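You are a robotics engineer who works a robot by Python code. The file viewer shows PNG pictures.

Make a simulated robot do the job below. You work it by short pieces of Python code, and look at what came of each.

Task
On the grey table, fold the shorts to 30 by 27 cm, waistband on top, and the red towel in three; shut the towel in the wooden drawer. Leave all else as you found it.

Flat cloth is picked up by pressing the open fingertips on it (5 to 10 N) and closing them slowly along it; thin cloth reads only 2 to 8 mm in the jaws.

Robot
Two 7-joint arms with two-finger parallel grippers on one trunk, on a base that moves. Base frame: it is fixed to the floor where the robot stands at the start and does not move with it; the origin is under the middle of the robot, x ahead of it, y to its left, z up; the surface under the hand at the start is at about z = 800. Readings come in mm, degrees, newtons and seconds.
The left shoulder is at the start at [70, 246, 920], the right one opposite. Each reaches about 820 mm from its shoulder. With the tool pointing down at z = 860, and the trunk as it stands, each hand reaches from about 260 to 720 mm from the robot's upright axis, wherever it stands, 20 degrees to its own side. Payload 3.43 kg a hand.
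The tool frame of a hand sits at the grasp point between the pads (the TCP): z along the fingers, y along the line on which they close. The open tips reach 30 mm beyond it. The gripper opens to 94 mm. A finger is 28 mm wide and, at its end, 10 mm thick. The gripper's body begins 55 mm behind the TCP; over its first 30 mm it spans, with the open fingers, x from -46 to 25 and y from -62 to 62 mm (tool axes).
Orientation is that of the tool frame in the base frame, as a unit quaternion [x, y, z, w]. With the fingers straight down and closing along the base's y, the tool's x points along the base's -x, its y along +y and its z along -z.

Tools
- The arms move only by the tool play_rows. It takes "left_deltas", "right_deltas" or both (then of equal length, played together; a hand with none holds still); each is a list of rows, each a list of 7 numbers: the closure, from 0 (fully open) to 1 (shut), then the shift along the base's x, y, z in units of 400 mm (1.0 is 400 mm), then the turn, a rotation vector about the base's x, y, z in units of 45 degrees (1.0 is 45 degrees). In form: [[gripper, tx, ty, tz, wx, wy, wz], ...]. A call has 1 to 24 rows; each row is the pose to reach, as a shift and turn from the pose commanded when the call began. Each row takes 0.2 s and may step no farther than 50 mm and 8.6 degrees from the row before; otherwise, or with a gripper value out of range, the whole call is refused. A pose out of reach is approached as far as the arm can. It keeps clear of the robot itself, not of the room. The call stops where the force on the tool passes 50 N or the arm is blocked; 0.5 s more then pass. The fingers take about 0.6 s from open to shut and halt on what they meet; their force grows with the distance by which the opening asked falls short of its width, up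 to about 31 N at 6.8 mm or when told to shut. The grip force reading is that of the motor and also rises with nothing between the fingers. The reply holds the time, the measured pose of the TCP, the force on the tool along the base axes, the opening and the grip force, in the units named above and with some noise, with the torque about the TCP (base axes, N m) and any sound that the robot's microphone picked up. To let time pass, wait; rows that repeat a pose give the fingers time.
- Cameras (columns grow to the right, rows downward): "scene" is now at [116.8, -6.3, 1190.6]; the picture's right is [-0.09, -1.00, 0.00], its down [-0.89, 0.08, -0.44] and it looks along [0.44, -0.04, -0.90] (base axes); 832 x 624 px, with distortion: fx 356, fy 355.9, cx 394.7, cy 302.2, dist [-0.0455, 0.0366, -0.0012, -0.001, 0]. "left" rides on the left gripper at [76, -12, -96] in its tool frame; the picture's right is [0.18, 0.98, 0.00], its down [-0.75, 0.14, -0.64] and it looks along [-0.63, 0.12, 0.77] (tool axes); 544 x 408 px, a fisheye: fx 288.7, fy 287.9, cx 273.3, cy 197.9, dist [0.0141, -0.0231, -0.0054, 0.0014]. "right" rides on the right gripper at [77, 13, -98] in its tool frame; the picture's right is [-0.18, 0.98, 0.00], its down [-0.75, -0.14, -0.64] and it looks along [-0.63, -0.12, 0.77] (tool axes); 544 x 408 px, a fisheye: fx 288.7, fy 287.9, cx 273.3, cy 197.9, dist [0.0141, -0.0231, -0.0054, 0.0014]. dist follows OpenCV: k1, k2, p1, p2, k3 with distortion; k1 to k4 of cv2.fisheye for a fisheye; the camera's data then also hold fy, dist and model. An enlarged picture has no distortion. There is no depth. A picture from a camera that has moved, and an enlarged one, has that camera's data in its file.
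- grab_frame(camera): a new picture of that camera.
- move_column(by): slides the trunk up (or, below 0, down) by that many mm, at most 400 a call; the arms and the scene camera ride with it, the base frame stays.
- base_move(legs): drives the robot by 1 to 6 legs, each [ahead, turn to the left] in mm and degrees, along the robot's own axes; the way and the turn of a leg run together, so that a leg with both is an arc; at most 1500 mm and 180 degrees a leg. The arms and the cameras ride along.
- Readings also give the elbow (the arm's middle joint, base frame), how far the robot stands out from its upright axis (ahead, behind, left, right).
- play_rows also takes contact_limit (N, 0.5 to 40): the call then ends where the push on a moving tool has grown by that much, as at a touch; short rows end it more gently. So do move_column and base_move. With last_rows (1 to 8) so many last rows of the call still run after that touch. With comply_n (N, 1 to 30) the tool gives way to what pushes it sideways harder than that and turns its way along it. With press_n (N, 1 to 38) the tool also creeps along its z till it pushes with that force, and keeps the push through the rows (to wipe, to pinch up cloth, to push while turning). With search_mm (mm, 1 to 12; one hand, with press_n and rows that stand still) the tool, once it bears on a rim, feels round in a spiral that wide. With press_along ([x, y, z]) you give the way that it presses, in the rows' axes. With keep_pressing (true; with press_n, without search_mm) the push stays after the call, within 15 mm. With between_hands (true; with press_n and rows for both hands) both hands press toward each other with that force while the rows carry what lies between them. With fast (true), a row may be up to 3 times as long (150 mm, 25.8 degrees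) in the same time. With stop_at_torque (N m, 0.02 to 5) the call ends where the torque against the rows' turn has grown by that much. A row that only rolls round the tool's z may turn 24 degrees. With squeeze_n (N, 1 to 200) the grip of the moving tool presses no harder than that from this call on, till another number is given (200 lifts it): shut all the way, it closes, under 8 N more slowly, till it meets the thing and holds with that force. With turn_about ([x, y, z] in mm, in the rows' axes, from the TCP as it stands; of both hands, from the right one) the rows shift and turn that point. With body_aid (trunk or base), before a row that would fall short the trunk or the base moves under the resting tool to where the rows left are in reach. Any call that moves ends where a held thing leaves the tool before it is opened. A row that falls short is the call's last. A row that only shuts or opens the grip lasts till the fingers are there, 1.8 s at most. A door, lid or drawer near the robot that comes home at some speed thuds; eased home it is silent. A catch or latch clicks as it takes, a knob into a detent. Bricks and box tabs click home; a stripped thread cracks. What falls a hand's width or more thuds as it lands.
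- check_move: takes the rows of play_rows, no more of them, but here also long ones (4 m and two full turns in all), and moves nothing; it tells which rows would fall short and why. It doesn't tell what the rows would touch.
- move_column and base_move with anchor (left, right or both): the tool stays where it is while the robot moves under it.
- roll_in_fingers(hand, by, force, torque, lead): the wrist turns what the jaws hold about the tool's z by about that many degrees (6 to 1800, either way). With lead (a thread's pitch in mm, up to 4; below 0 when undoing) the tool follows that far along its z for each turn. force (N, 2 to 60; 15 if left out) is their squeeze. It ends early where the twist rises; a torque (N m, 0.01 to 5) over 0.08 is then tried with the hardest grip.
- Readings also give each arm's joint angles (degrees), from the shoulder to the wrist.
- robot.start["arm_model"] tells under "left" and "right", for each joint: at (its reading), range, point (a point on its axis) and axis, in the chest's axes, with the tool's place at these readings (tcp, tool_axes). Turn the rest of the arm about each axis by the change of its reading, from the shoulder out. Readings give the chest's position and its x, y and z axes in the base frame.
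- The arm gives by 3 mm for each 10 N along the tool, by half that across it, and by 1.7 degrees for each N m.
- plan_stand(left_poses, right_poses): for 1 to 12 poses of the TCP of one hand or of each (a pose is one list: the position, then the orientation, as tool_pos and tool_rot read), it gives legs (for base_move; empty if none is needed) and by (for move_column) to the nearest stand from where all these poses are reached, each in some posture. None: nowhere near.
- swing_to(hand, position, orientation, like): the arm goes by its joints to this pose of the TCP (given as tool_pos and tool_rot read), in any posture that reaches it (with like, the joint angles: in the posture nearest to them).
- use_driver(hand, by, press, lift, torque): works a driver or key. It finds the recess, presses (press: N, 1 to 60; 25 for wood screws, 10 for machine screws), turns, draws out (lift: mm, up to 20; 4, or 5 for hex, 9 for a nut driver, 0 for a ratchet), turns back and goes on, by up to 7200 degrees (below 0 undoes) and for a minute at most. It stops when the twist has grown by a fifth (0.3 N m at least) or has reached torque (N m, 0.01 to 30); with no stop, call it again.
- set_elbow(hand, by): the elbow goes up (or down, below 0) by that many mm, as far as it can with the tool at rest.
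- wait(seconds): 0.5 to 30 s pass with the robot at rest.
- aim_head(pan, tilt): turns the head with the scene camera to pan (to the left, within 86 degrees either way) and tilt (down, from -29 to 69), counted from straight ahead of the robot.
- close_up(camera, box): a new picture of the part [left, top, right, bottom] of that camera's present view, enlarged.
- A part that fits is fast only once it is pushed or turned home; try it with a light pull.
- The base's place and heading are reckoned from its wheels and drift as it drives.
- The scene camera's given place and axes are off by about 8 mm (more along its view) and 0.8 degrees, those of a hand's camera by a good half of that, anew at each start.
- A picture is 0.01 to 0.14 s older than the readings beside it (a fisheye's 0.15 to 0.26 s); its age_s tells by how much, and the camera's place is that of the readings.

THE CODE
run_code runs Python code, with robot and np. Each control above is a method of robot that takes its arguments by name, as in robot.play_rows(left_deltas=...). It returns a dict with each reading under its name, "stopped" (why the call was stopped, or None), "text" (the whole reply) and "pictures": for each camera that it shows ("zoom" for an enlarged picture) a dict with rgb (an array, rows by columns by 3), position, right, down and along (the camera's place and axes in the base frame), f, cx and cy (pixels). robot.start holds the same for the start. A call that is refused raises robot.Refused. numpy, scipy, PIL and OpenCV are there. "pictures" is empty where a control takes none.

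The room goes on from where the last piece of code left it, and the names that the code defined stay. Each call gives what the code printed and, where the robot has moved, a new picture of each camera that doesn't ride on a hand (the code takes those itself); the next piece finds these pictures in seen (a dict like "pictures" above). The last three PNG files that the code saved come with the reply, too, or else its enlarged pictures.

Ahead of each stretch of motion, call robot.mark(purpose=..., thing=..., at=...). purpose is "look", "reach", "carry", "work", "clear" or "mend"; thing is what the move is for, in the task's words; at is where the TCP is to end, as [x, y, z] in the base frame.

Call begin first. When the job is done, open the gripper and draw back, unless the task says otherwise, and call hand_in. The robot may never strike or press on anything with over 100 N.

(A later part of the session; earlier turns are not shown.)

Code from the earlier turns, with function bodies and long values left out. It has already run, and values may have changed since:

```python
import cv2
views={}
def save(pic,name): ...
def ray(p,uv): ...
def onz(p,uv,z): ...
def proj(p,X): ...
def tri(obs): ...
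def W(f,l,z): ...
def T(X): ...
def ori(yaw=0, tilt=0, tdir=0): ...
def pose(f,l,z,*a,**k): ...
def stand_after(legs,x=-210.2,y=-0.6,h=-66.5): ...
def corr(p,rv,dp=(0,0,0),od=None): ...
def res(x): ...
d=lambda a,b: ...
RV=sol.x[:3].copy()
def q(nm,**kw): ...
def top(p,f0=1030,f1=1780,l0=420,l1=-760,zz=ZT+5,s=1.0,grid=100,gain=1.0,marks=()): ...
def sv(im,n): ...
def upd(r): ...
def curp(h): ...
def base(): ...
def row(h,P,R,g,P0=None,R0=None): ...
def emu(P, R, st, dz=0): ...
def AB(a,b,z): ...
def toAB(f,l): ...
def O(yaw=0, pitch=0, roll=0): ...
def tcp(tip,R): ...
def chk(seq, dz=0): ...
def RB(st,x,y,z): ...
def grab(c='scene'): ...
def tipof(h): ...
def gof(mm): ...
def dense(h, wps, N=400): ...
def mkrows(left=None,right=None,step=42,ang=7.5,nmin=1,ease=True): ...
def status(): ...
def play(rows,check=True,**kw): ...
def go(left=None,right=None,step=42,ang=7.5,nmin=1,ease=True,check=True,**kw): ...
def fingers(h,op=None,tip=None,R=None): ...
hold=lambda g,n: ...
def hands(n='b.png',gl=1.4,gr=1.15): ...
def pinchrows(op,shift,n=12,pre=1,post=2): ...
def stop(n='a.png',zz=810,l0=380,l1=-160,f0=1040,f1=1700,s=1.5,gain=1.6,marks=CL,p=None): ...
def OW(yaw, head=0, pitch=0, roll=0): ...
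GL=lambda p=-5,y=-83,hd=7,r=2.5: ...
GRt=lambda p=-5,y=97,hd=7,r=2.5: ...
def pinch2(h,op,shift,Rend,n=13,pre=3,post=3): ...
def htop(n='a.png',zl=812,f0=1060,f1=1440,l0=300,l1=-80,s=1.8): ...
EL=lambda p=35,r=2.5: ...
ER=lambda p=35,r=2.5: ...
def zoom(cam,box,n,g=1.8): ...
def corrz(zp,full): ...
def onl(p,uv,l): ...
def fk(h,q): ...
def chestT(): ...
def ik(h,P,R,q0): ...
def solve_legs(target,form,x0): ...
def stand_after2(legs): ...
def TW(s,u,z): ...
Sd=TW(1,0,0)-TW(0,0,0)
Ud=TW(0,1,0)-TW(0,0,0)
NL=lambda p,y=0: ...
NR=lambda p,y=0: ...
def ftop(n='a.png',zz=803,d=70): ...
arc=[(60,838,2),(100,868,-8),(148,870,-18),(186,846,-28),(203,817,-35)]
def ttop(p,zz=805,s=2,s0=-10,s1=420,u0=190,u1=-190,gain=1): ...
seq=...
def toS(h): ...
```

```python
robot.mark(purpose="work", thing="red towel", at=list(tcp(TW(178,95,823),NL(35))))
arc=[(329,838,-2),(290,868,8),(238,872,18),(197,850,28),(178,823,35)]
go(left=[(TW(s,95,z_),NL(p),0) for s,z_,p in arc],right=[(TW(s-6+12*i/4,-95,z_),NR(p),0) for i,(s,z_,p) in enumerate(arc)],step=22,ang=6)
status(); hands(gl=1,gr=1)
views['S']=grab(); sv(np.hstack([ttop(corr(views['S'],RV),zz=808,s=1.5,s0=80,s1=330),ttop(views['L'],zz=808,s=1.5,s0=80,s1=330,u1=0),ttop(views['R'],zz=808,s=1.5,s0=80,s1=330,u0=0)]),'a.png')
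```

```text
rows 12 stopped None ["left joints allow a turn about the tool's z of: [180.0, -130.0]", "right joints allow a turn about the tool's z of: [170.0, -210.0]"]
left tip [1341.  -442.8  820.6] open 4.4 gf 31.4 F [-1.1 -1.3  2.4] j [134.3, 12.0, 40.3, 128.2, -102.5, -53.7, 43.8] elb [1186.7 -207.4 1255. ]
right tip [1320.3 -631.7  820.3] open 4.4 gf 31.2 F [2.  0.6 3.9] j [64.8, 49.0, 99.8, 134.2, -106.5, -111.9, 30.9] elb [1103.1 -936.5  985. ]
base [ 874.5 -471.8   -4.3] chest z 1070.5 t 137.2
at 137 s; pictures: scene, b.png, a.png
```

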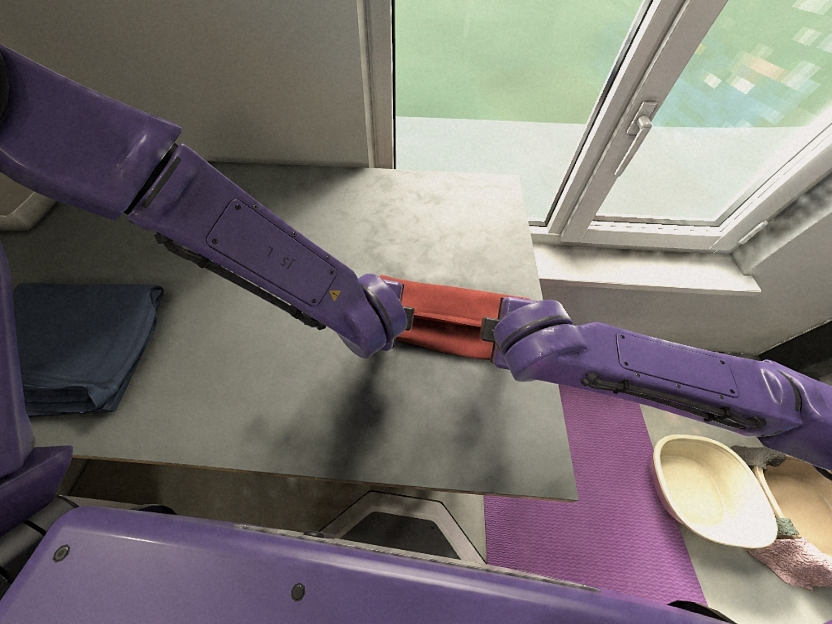

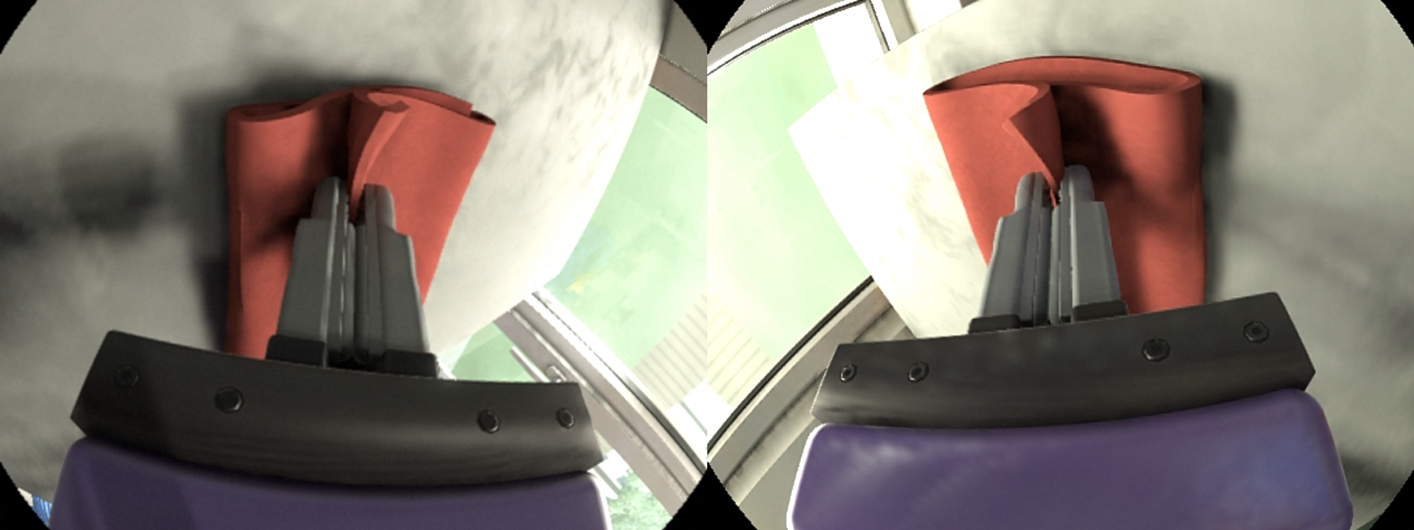

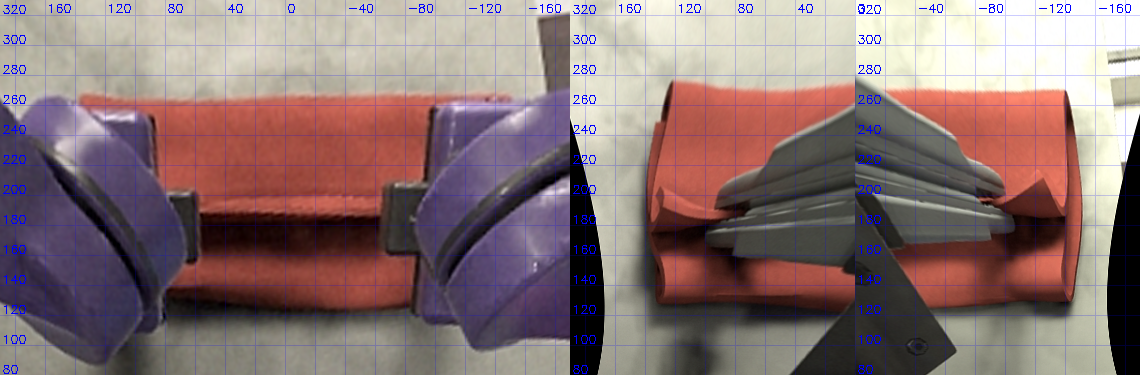

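```python
robot.mark(purpose="clear", thing="red towel", at=list(TW(125,95,875)))
seq=[(173,823,35,0),(171,824,33,14),(166,826,28,20),(156,827,21,18),(143,828,14,18),(130,833,8,20),(122,848,4,26)]
play(dict(left_deltas=[row('left',tcp(TW(s,95,z_),NL(p)),NL(p),gof(o)) for s,z_,p,o in seq],right_deltas=[row('right',tcp(TW(s+6,-95,z_),NR(p)),NR(p),gof(o)) for i,(s,z_,p,o) in enumerate(seq)]))
PL=lambda r=5.5: OW(-8,-8,0,-r); PR=lambda r=5.5: OW(-8,-8,0,r)
robot.mark(purpose="reach", thing="red towel", at=list(TW(193,125,885)))
go(left=[(TW(150,125,875),OW(-58,-8,0,-3),45),(TW(193,135,858),PL(),56)],right=[(TW(155,-125,875),OW(42,-8,0,3),45),(TW(193,-138,858),PR(),56)],step=30,ang=8.2)
status(); hands(gl=1,gr=1)
views['S']=grab(); sv(np.hstack([ttop(corr(views['S'],RV),zz=806,s=1.5,s0=80,s1=330),ttop(views['L'],zz=806,s=1.5,s0=80,s1=330,u1=0),ttop(views['R'],zz=806,s=1.5,s0=80,s1=330,u0=0)]),'a.png')
```

```text
rows 7 stopped None ["left joints allow a turn about the tool's z of: [190.0, -210.0]", "right joints allow a turn about the tool's z of: [150.0, -230.0]"]
rows 13 stopped None ["left joints allow a turn about the tool's z of: [290.0, -150.0]", "right joints allow a turn about the tool's z of: [80.0, -300.0]"]
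left tip [1363.3 -404.8  857.5] open 55.5 gf 0.1 F [-3.7  1.4  2.3] j [139.2, 14.5, 31.1, 104.1, -19.5, -56.1, 52.3] elb [1171.5 -189.9 1269. ]
right tip [1325.1 -675.4  858. ] open 55.9 gf 0.0 F [ 0.4 -0.2  0.7] j [85.2, 53.1, 96.5, 112.1, -54.3, -107.7, 97.0] elb [1104.3 -951.2 1057. ]
base [ 874.5 -471.8   -4.3] chest z 1070.2 t 142.4
at 142 s; pictures: scene, b.png, a.png
```

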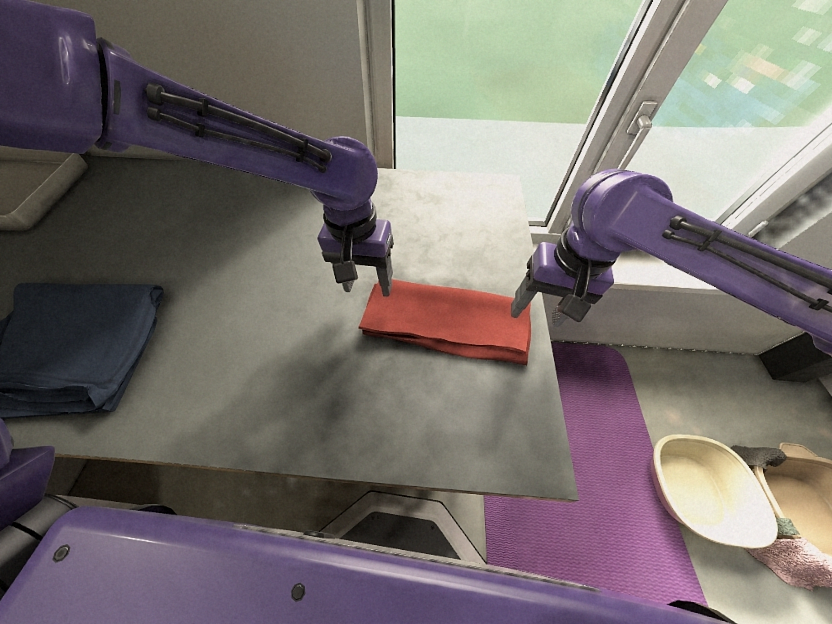

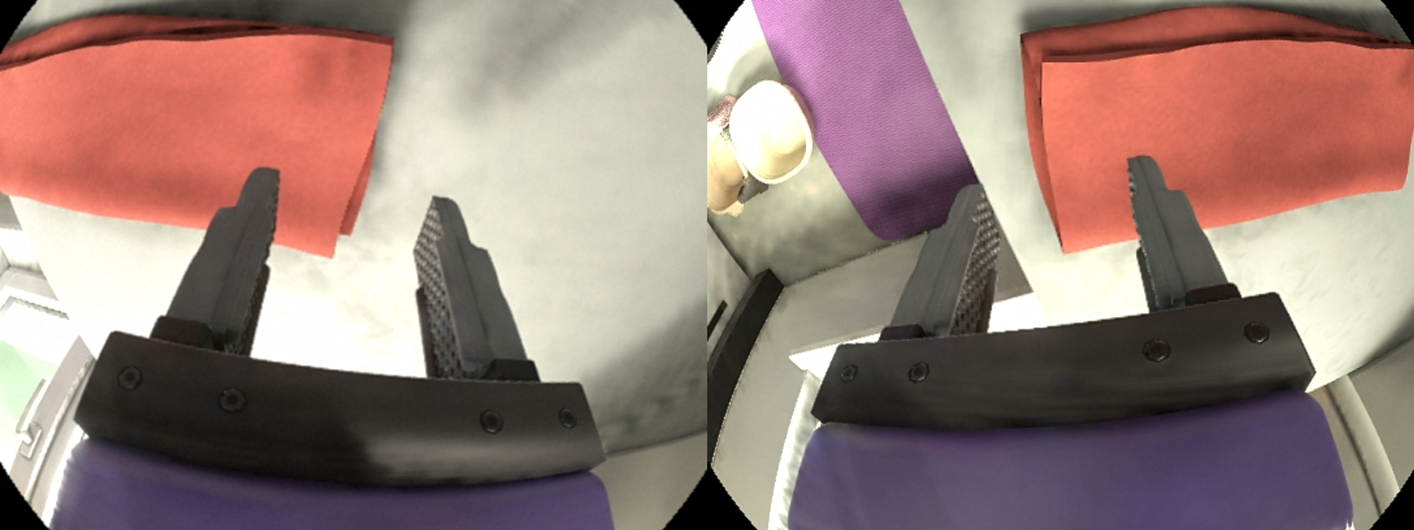

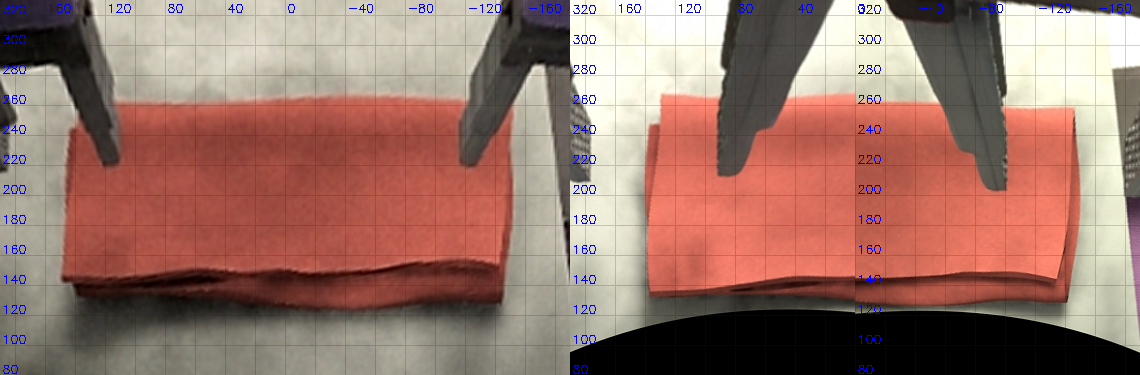

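```python
robot.mark(purpose="reach", thing="red towel", at=list(TW(195,120,834)))
go(left=[(TW(195,122,825),PL(),56),(TW(195,120,808),PL(),56)],right=[(TW(195,-131,825),PR(),56),(TW(195,-129,808),PR(),56)],step=20)
r=play(dict(left_deltas=hold(56,6),right_deltas=hold(56,6)),check=False,press_n=8,press_along=[0,0,-1],keep_pressing=True)
status(); hands('a.png',gl=1,gr=1)
```

```text
rows 4 stopped None ["left joints allow a turn about the tool's z of: [260.0, -140.0]", "right joints allow a turn about the tool's z of: [80.0, -290.0]"]
rows 6 stopped None ["left joints allow a turn about the tool's z of: [260.0, -130.0]", "right joints allow a turn about the tool's z of: [80.0, -290.0]"]
left tip [1362.6 -419.8  806.6] open 55.5 gf 0.1 F [-3.   1.2  6.8] j [133.0, 10.1, 29.8, 102.9, -23.3, -47.3, 51.5] elb [1192.9 -213.3 1247. ]
right tip [1328.2 -667.1  806. ] open 55.5 gf 0.0 F [ 1.1 -2.   6.9] j [79.2, 51.3, 94.9, 111.0, -63.9, -101.3, 94.0] elb [1108.9 -945.6 1034. ]
base [ 874.5 -471.8   -4.3] chest z 1069.7 t 145.4
at 145 s; pictures: scene, a.png
```

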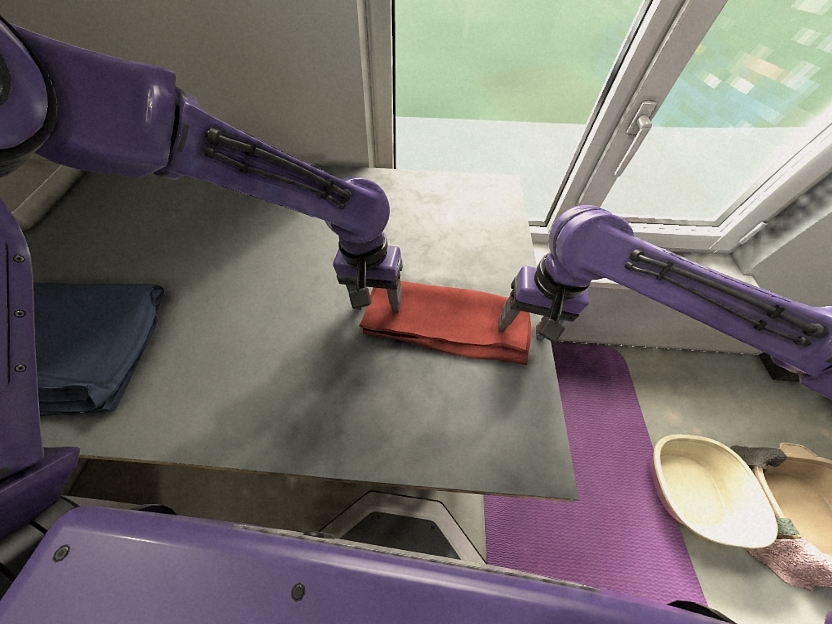

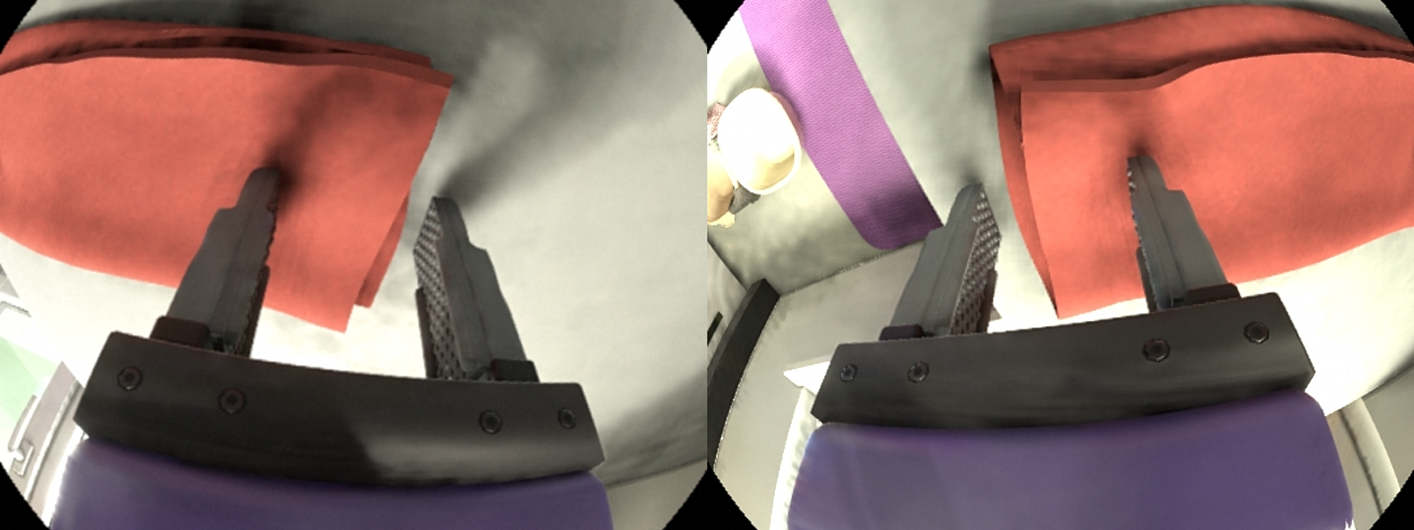

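```python
def endpinch(h,sg,Pf):
    # sg=+1: left end (inner finger on the -u side)
    P0,R0=curp(h);t0=tipof(h)
    def inner(R,op):
        y=R.apply([0,1,0]); y=y*np.sign(y@Ud)*(-sg); return y*op/2
    piv=t0+inner(R0,56);rows=[]
    for op,tl in [(56,7.5),(56,8.8),(56,8.8),(51,9.5),(46,10.2),(41,11),(36,12),(31,13),(26,14),(21,15),(16,15),(11,15),(5,15),(0,15),(0,15),(0,15)]:
        R=Pf(tl);rows.append(row(h,tcp(piv-inner(R,max(op,12)),R),R,gof(op)))
    return rows
robot.mark(purpose="carry", thing="red towel", at=list(TW(195,98,834)))
r=play(dict(left_deltas=endpinch('left',1,PL),right_deltas=endpinch('right',-1,PR)),press_n=8,press_along=[0,0,-1])
status(); hands(gl=1,gr=1); print(toS('left'),toS('right'))
```

```text
rows 16 stopped None ["left joints allow a turn about the tool's z of: [250.0, -170.0]", "right joints allow a turn about the tool's z of: [90.0, -270.0]"]
left tip [1359.1 -441.2  807.1] open 10.4 gf 31.3 F [-2.8  3.7  8.6] j [129.6, 16.0, 32.9, 102.9, -21.8, -44.1, 46.2] elb [1200.8 -185.2 1231. ]
right tip [1330.7 -647.2  809.8] open 10.0 gf 27.7 F [-1.  -6.6 11.7] j [76.7, 53.4, 97.3, 111.7, -64.6, -91.8, 88.3] elb [1099.4 -952.4 1028. ]
base [ 874.5 -471.8   -4.3] chest z 1069.7 t 149.1
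[194.2  98.8 807.1] [ 194.7 -109.2  809.8]
at 149 s; pictures: scene, b.png
```

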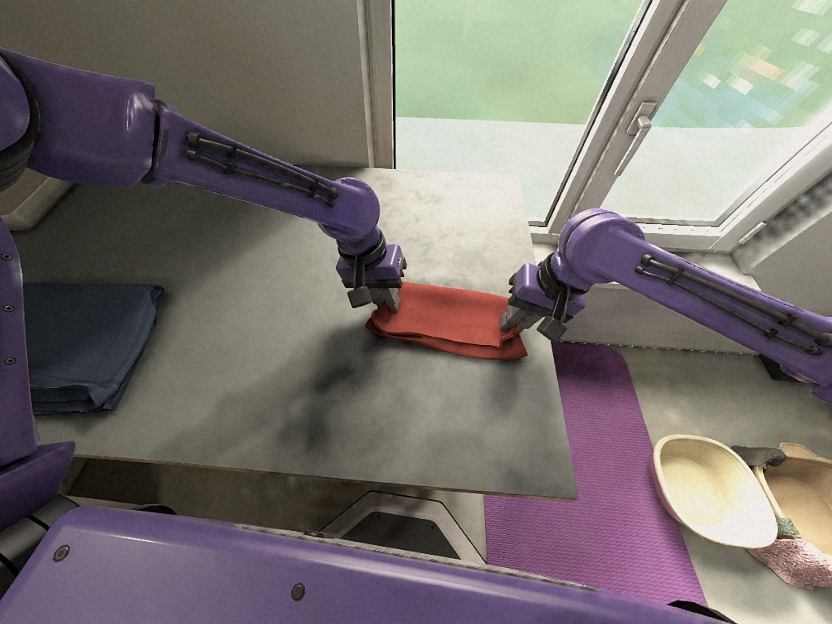

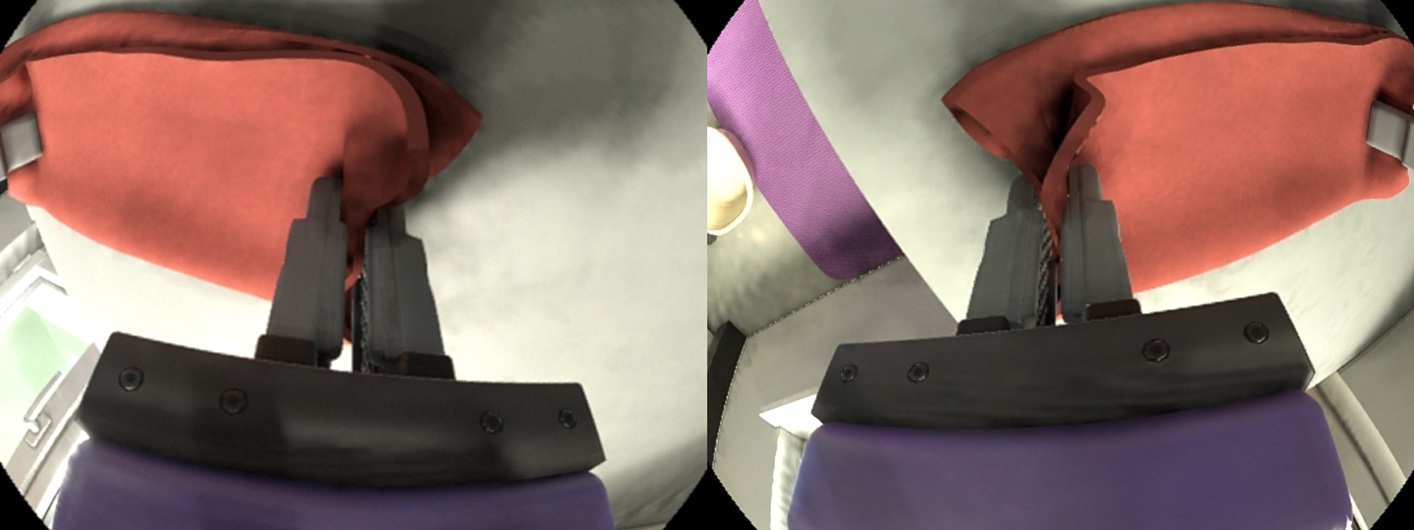

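```python
b=base()
robot.mark(purpose="carry", thing="red towel", at=list(RB(b,490,103,935)))
CLf=lambda hd,r=15: OW(hd,hd,0,-r); CRt=lambda hd,r=15: OW(hd,hd,0,r)
go(left=[(TW(195,98,840),PL(15),0),(RB(b,490,103,905),CLf(b[2]),0)],right=[(TW(195,-108,840),PR(15),0),(RB(b,490,-103,905),CRt(b[2]),0)],step=20)
status(); hands(gl=1,gr=1)
zz=zoom('scene',[330,200,600,400],'a.png',1.0)
```

```text
rows 7 stopped None ["left joints allow a turn about the tool's z of: [260.0, -160.0]", "right joints allow a turn about the tool's z of: [170.0, -300.0]"]
left tip [1370.9 -406.9  903.4] open 9.6 gf 29.7 F [-3.9  0.5  3.5] j [142.2, 22.8, 32.4, 103.8, -12.9, -58.4, 48.6] elb [1156.7 -148.6 1271. ]
right tip [1355.7 -609.4  900.7] open 8.9 gf 24.2 F [ 0.  -0.9  0.1] j [88.5, 44.4, 98.6, 103.5, -49.1, -101.9, 90.7] elb [1137.1 -920.8 1068. ]
base [ 874.5 -471.8   -4.3] chest z 1069.9 t 151.0
at 151 s; pictures: scene, b.png, a.png
```

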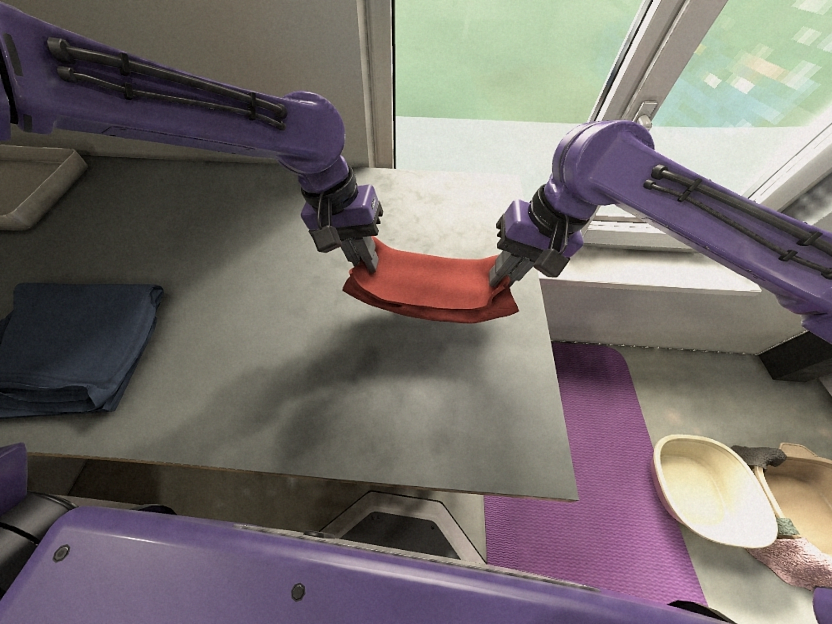

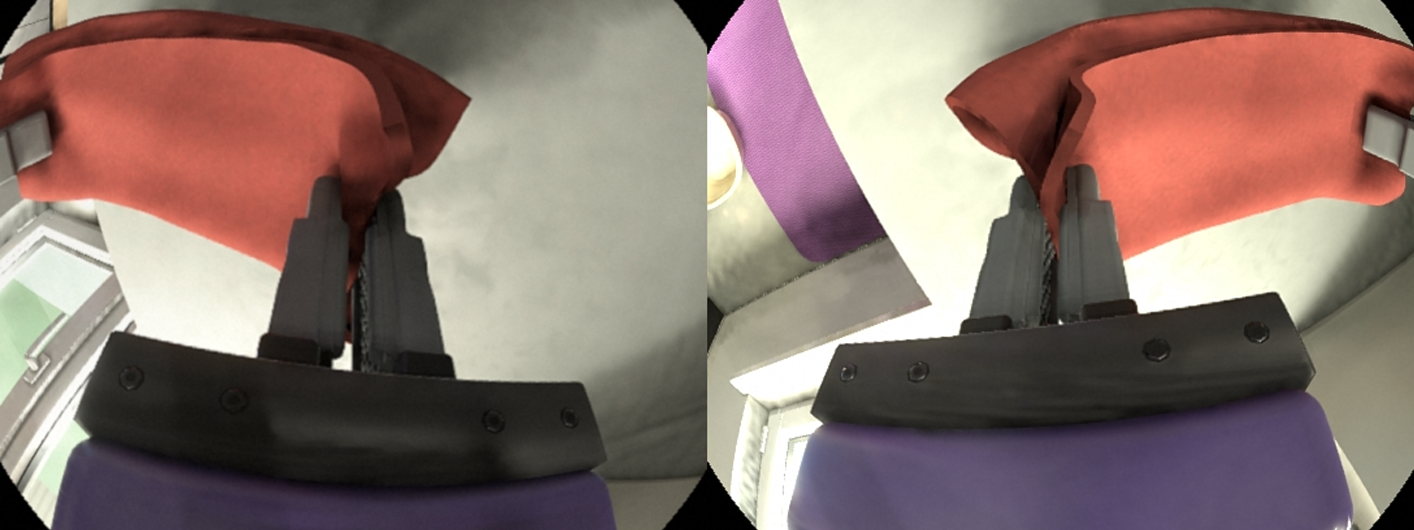

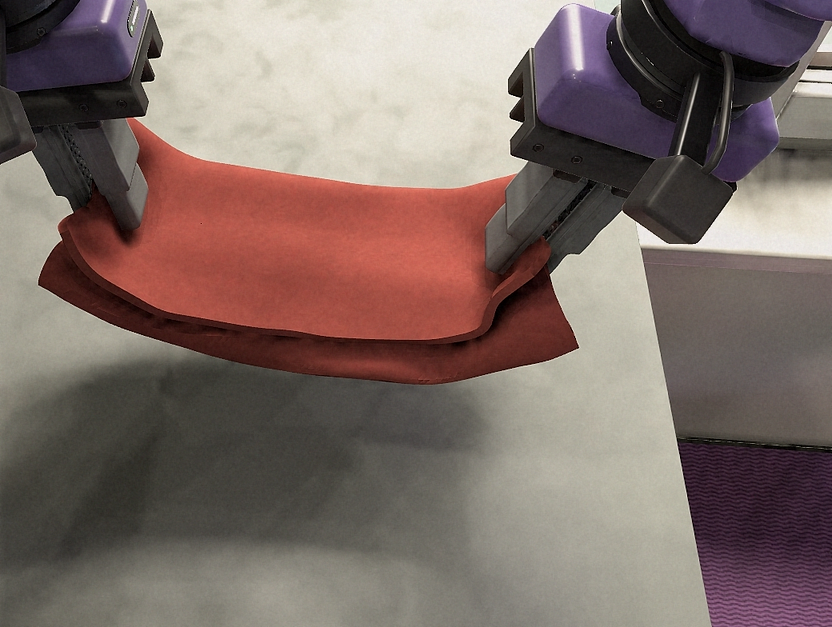

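```python
b=base()
legs=solve_legs((225,-290,90),lambda x:[[float(x[0]),0],[float(x[1]),float(x[2])]],[-760,190,94]);print(legs)
robot.mark(purpose="carry", thing="red towel", at=list(W(122,200,933)))
r=upd(robot.base_move(legs=legs)); print(r['stopped']); status()
hands(gl=1.2,gr=1.1); views['d2']=grab()
```

```text
[[-784.3190180176366, 0], [203.05543098172313, 94.3]]
None
left tip [ 72.5 190.1 903.2] open 9.2 gf 27.3 F [ 0.2 -4.1  4. ] j [142.4, 22.7, 32.3, 103.9, -12.9, -58.2, 48.8] elb [-152.8  -57.9 1271. ]
right tip [274.9 202.9 900.2] open 8.9 gf 24.1 F [0.2 0.4 0.1] j [88.6, 44.4, 98.4, 103.4, -49.1, -101.7, 90.4] elb [ 614.7   29.3 1069. ]
base [ 204.7 -289.8   93.4] chest z 1069.9 t 159.7
at 160 s; pictures: scene, b.png
```

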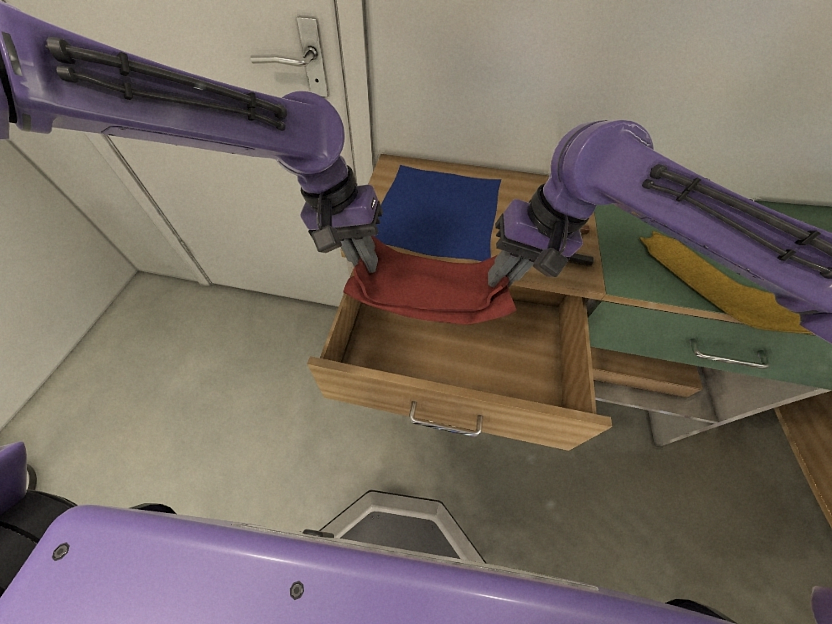

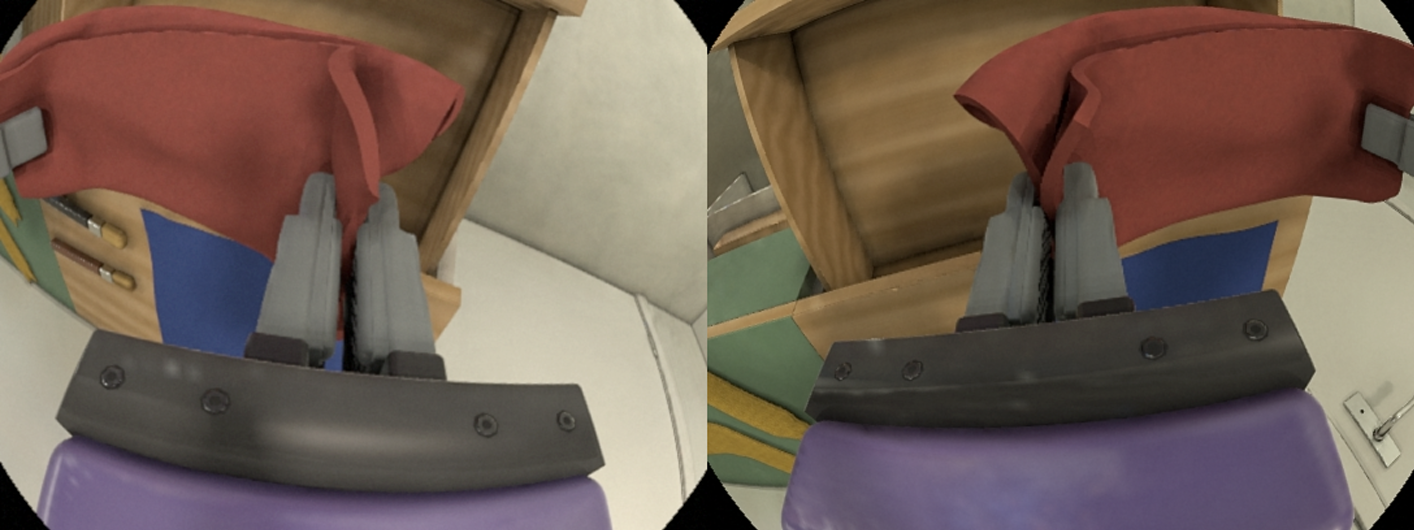

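```python
d2=corr(views['d2'],RV)
zd=corrz(zoom('scene',[290,260,630,470],'a.png',1.3),views['d2'])
print('front top',T(onz(d2,[(308,364),(611,426),(310,357),(610,418)],780)))
print('slab edge',T(onz(d2,[(604,293),(825,333)],800)), T(onz(views['R'],[((797-707)/1.3,303/1.3),((975-707)/1.3,266/1.3)],800)),T(onz(views['L'],[(460/1.3,288/1.3)],800)))
sv(top(d2,zz=780,f0=-120,f1=560,l0=380,l1=-40,s=1.5,grid=50,gain=1.3),'b.png')
```

```text
front top [[-15.   57.4 780. ]
 [491.3  48.6 780. ]
 [-16.   70.9 780. ]
 [491.5  61.4 780. ]]
slab edge [[501.8 301.1 800. ]
 [860.6 283.2 800. ]] [[478.8 285.3 800. ]
 [326.2 296.5 800. ]] [[-17.  294.5 800. ]]
at 160 s; pictures: a.png, b.png
```

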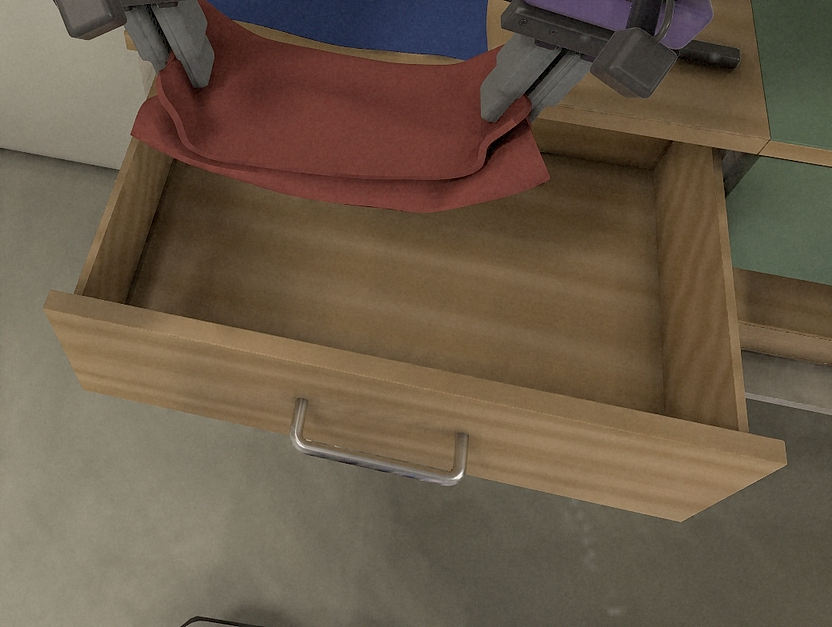

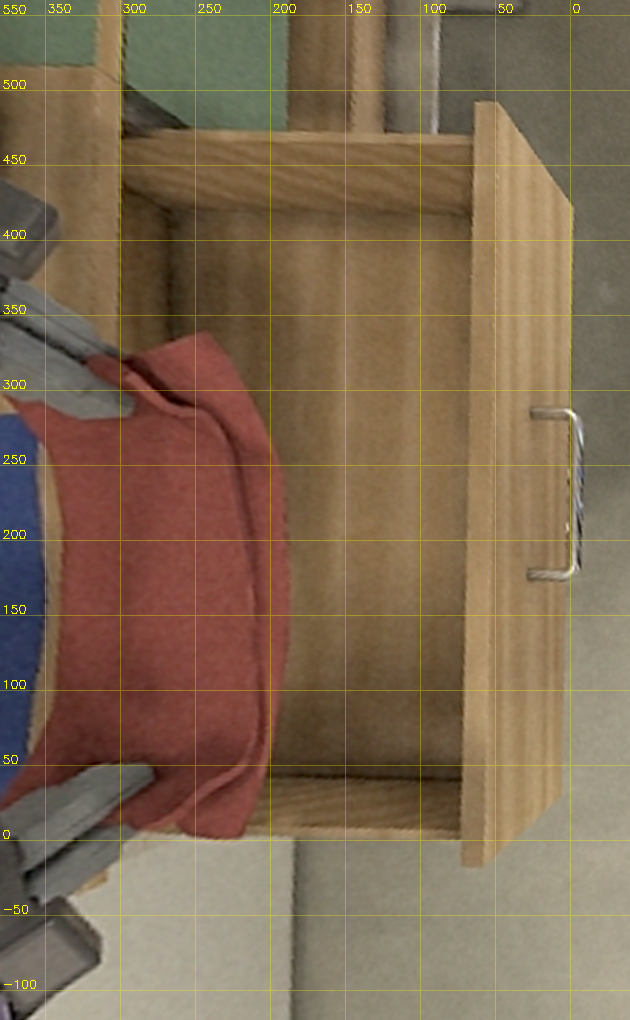

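```python
DH=89.
def DW(x,y,z): # x into the chest from the drop point, y to the left
    a=np.radians(DH); return W(238+x*np.cos(a)-y*np.sin(a),208+x*np.sin(a)+y*np.cos(a),z)
robot.mark(purpose="carry", thing="red towel", at=list(DW(0,103,672)))
rows=mkrows(left=[(DW(0,103,860),CLf(DH,12),0),(DW(0,103,760),CLf(DH,10),0),(DW(0,103,668),CLf(DH,10),0)],right=[(DW(0,-103,860),CRt(DH,12),0),(DW(0,-103,760),CRt(DH,10),0),(DW(0,-103,668),CRt(DH,10),0)],step=30)
r=play(rows); status(); hands(gl=1.3,gr=1.2)
```

```text
rows 11 stopped None ["left joints allow a turn about the tool's z of: [240.0, -150.0]", "right joints allow a turn about the tool's z of: [90.0, -250.0]"]
left tip [135.2 209.2 667.9] open 9.2 gf 27.3 F [ 0.3 -3.2  3.5] j [108.7, 0.2, 28.0, 83.7, -23.9, -35.6, 43.1] elb [ -49.4   44.4 1138. ]
right tip [340.8 205.9 667.7] open 8.9 gf 23.4 F [0.8 0.2 0.7] j [65.4, 47.5, 90.8, 97.1, -80.7, -78.9, 76.9] elb [628.3   0.5 980. ]
base [ 204.7 -289.9   93.4] chest z 1070.3 t 162.6
at 163 s; pictures: scene, b.png
```

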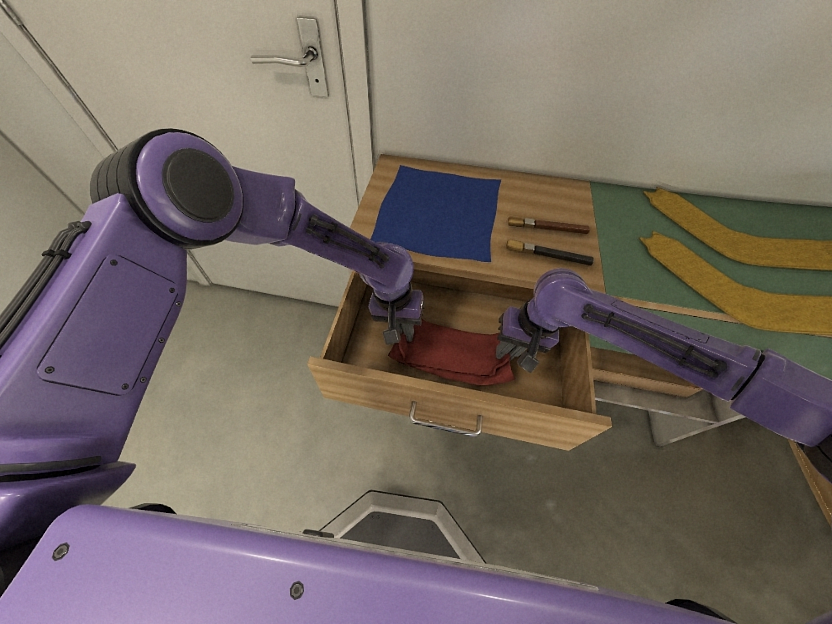

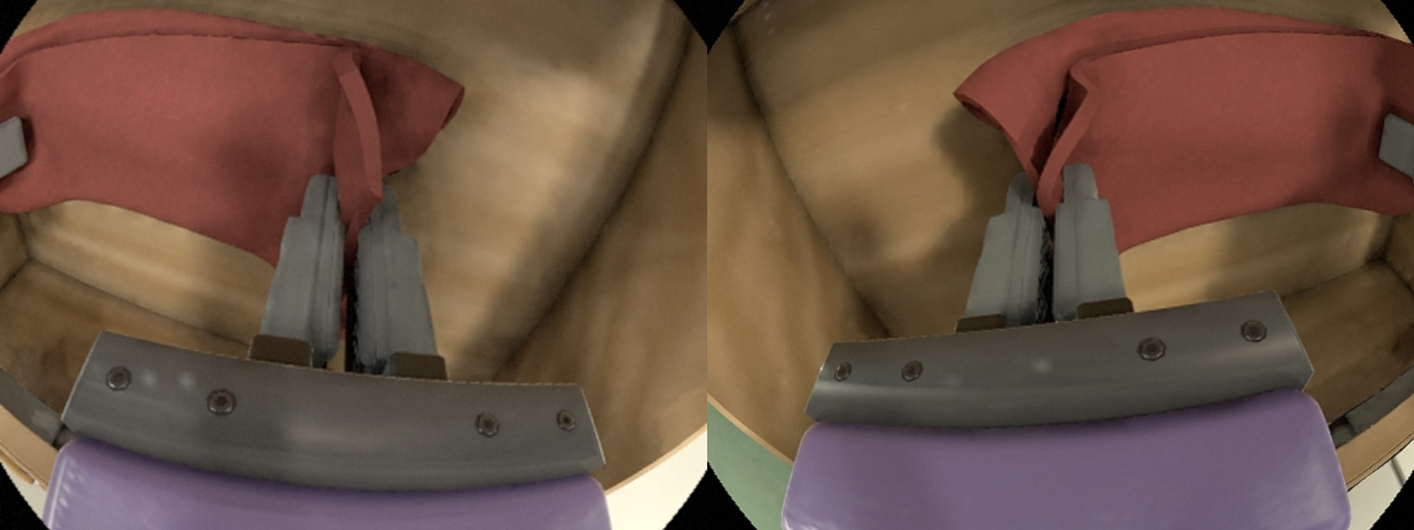

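```python
X,e=tri([(zd,(654,168)),(views['L'],(26/1.3,261/1.3))]);print(T(X),e)
dn=[5,10,15,20,25,30,34]
r=play(dict(left_deltas=[[1.0,0,0,-d/400,0,0,0] for d in dn],right_deltas=[[1.0,0,0,-d/400,0,0,0] for d in dn]),contact_limit=3.5)
status(); hands(gl=1.3,gr=1.2)
```

```text
[483.6 384.9 629.4] [array([-0.2, -1.5]), array([-0.1, -1. ])]
rows 7 stopped stopped in row 7 (right hand): the force on the tool changed by as much as was asked; the commanded pose now lies on the row's line, as far along as the tool got ["left joints allow a turn about the tool's z of: [240.0, -150.0]", "right joints allow a turn about the tool's z of: [100.0, -240.0]", "stopped in row 7 (right hand): the force on the tool changed by as much as was asked; the commanded pose now lies on the row's line, as far along as the tool got"]
left tip [135.4 209.5 635.2] open 8.9 gf 27.7 F [0.9 0.3 0.2] j [103.4, -1.4, 26.8, 79.2, -24.4, -34.0, 41.9] elb [ -41.6   49.7 1112. ]
right tip [340.9 206.6 636.8] open 8.9 gf 24.3 F [-0.6  0.6  2.4] j [63.4, 45.4, 88.9, 93.2, -83.3, -74.6, 74.2] elb [619.7   3.2 970. ]
base [ 204.7 -289.8   93.4] chest z 1070.3 t 165.0
at 165 s; pictures: scene, b.png
```

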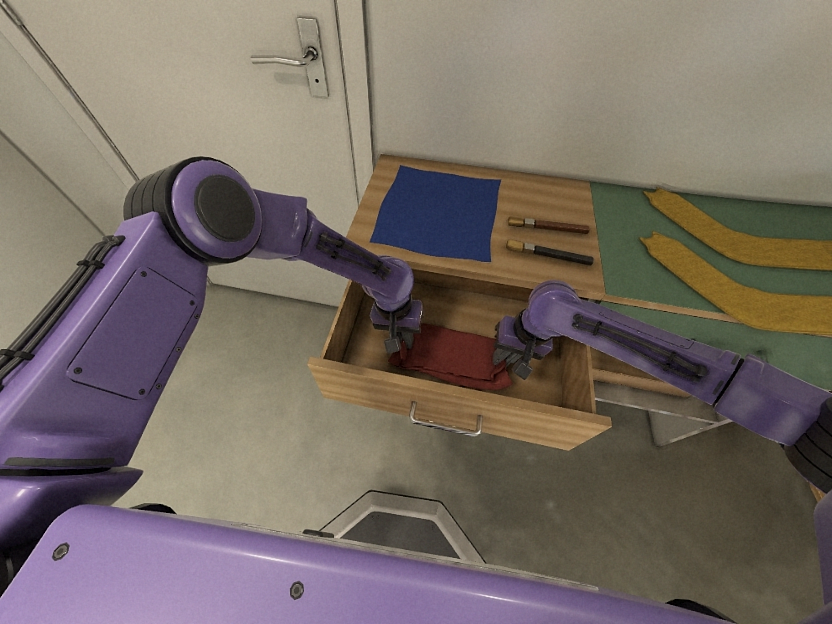

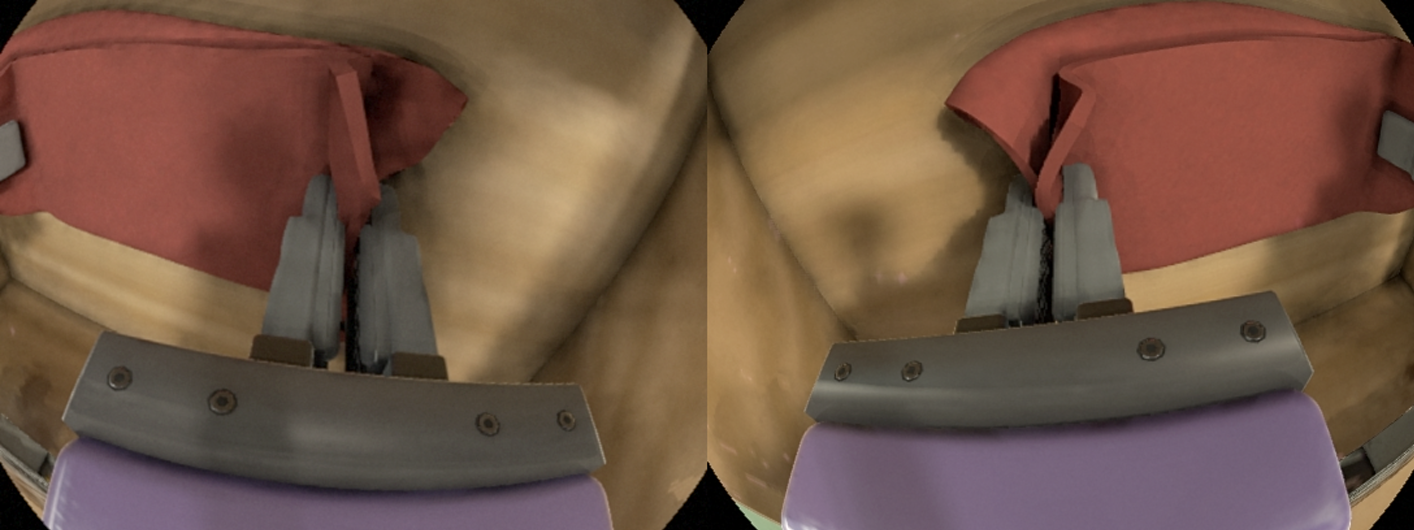

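```python
robot.mark(purpose="clear", thing="red towel", at=list(DW(0,125,860)))
seq=[(107,639,10,18),(113,641,9,30),(120,644,7,42),(126,650,5,46),(129,666,4,46),(128,700,3,46),(126,742,3,46),(124,785,3,46),(122,815,3,46),(122,832,3,46)]
play(dict(left_deltas=[row('left',tcp(DW(0,y,z_),CLf(DH,r_)),CLf(DH,r_),gof(o)) for y,z_,r_,o in seq],right_deltas=[row('right',tcp(DW(0,-y,z_),CRt(DH,r_)),CRt(DH,r_),gof(o)) for y,z_,r_,o in seq]))
status(); hands(gl=1.3,gr=1.2); views['d3']=grab()
zd3=corrz(zoom('scene',[350,280,560,420],'a.png',1.4),views['d3'])
sv(top(corr(views['d3'],RV),zz=635,f0=20,f1=460,l0=340,l1=80,s=2,grid=20,gain=1.4),'c.png')
```

```text
rows 10 stopped None ["left joints allow a turn about the tool's z of: [260.0, -90.0]", "right joints allow a turn about the tool's z of: [160.0, -290.0]"]
left tip [116.4 210.1 832.2] open 45.9 gf 0.0 F [ 0.4 -0.1 -1.4] j [133.2, 1.7, 30.5, 93.2, -13.2, -55.1, 49.9] elb [ -52.3  -10.  1252. ]
right tip [360.1 204.7 831.7] open 45.9 gf 0.0 F [-0.6 -0.5 -1.1] j [86.9, 51.7, 90.3, 107.0, -58.3, -103.7, 92.3] elb [ 642.8    6.2 1061. ]
base [ 204.7 -289.9   93.4] chest z 1071.5 t 167.4
at 167 s; pictures: scene, b.png, a.png, c.png
```

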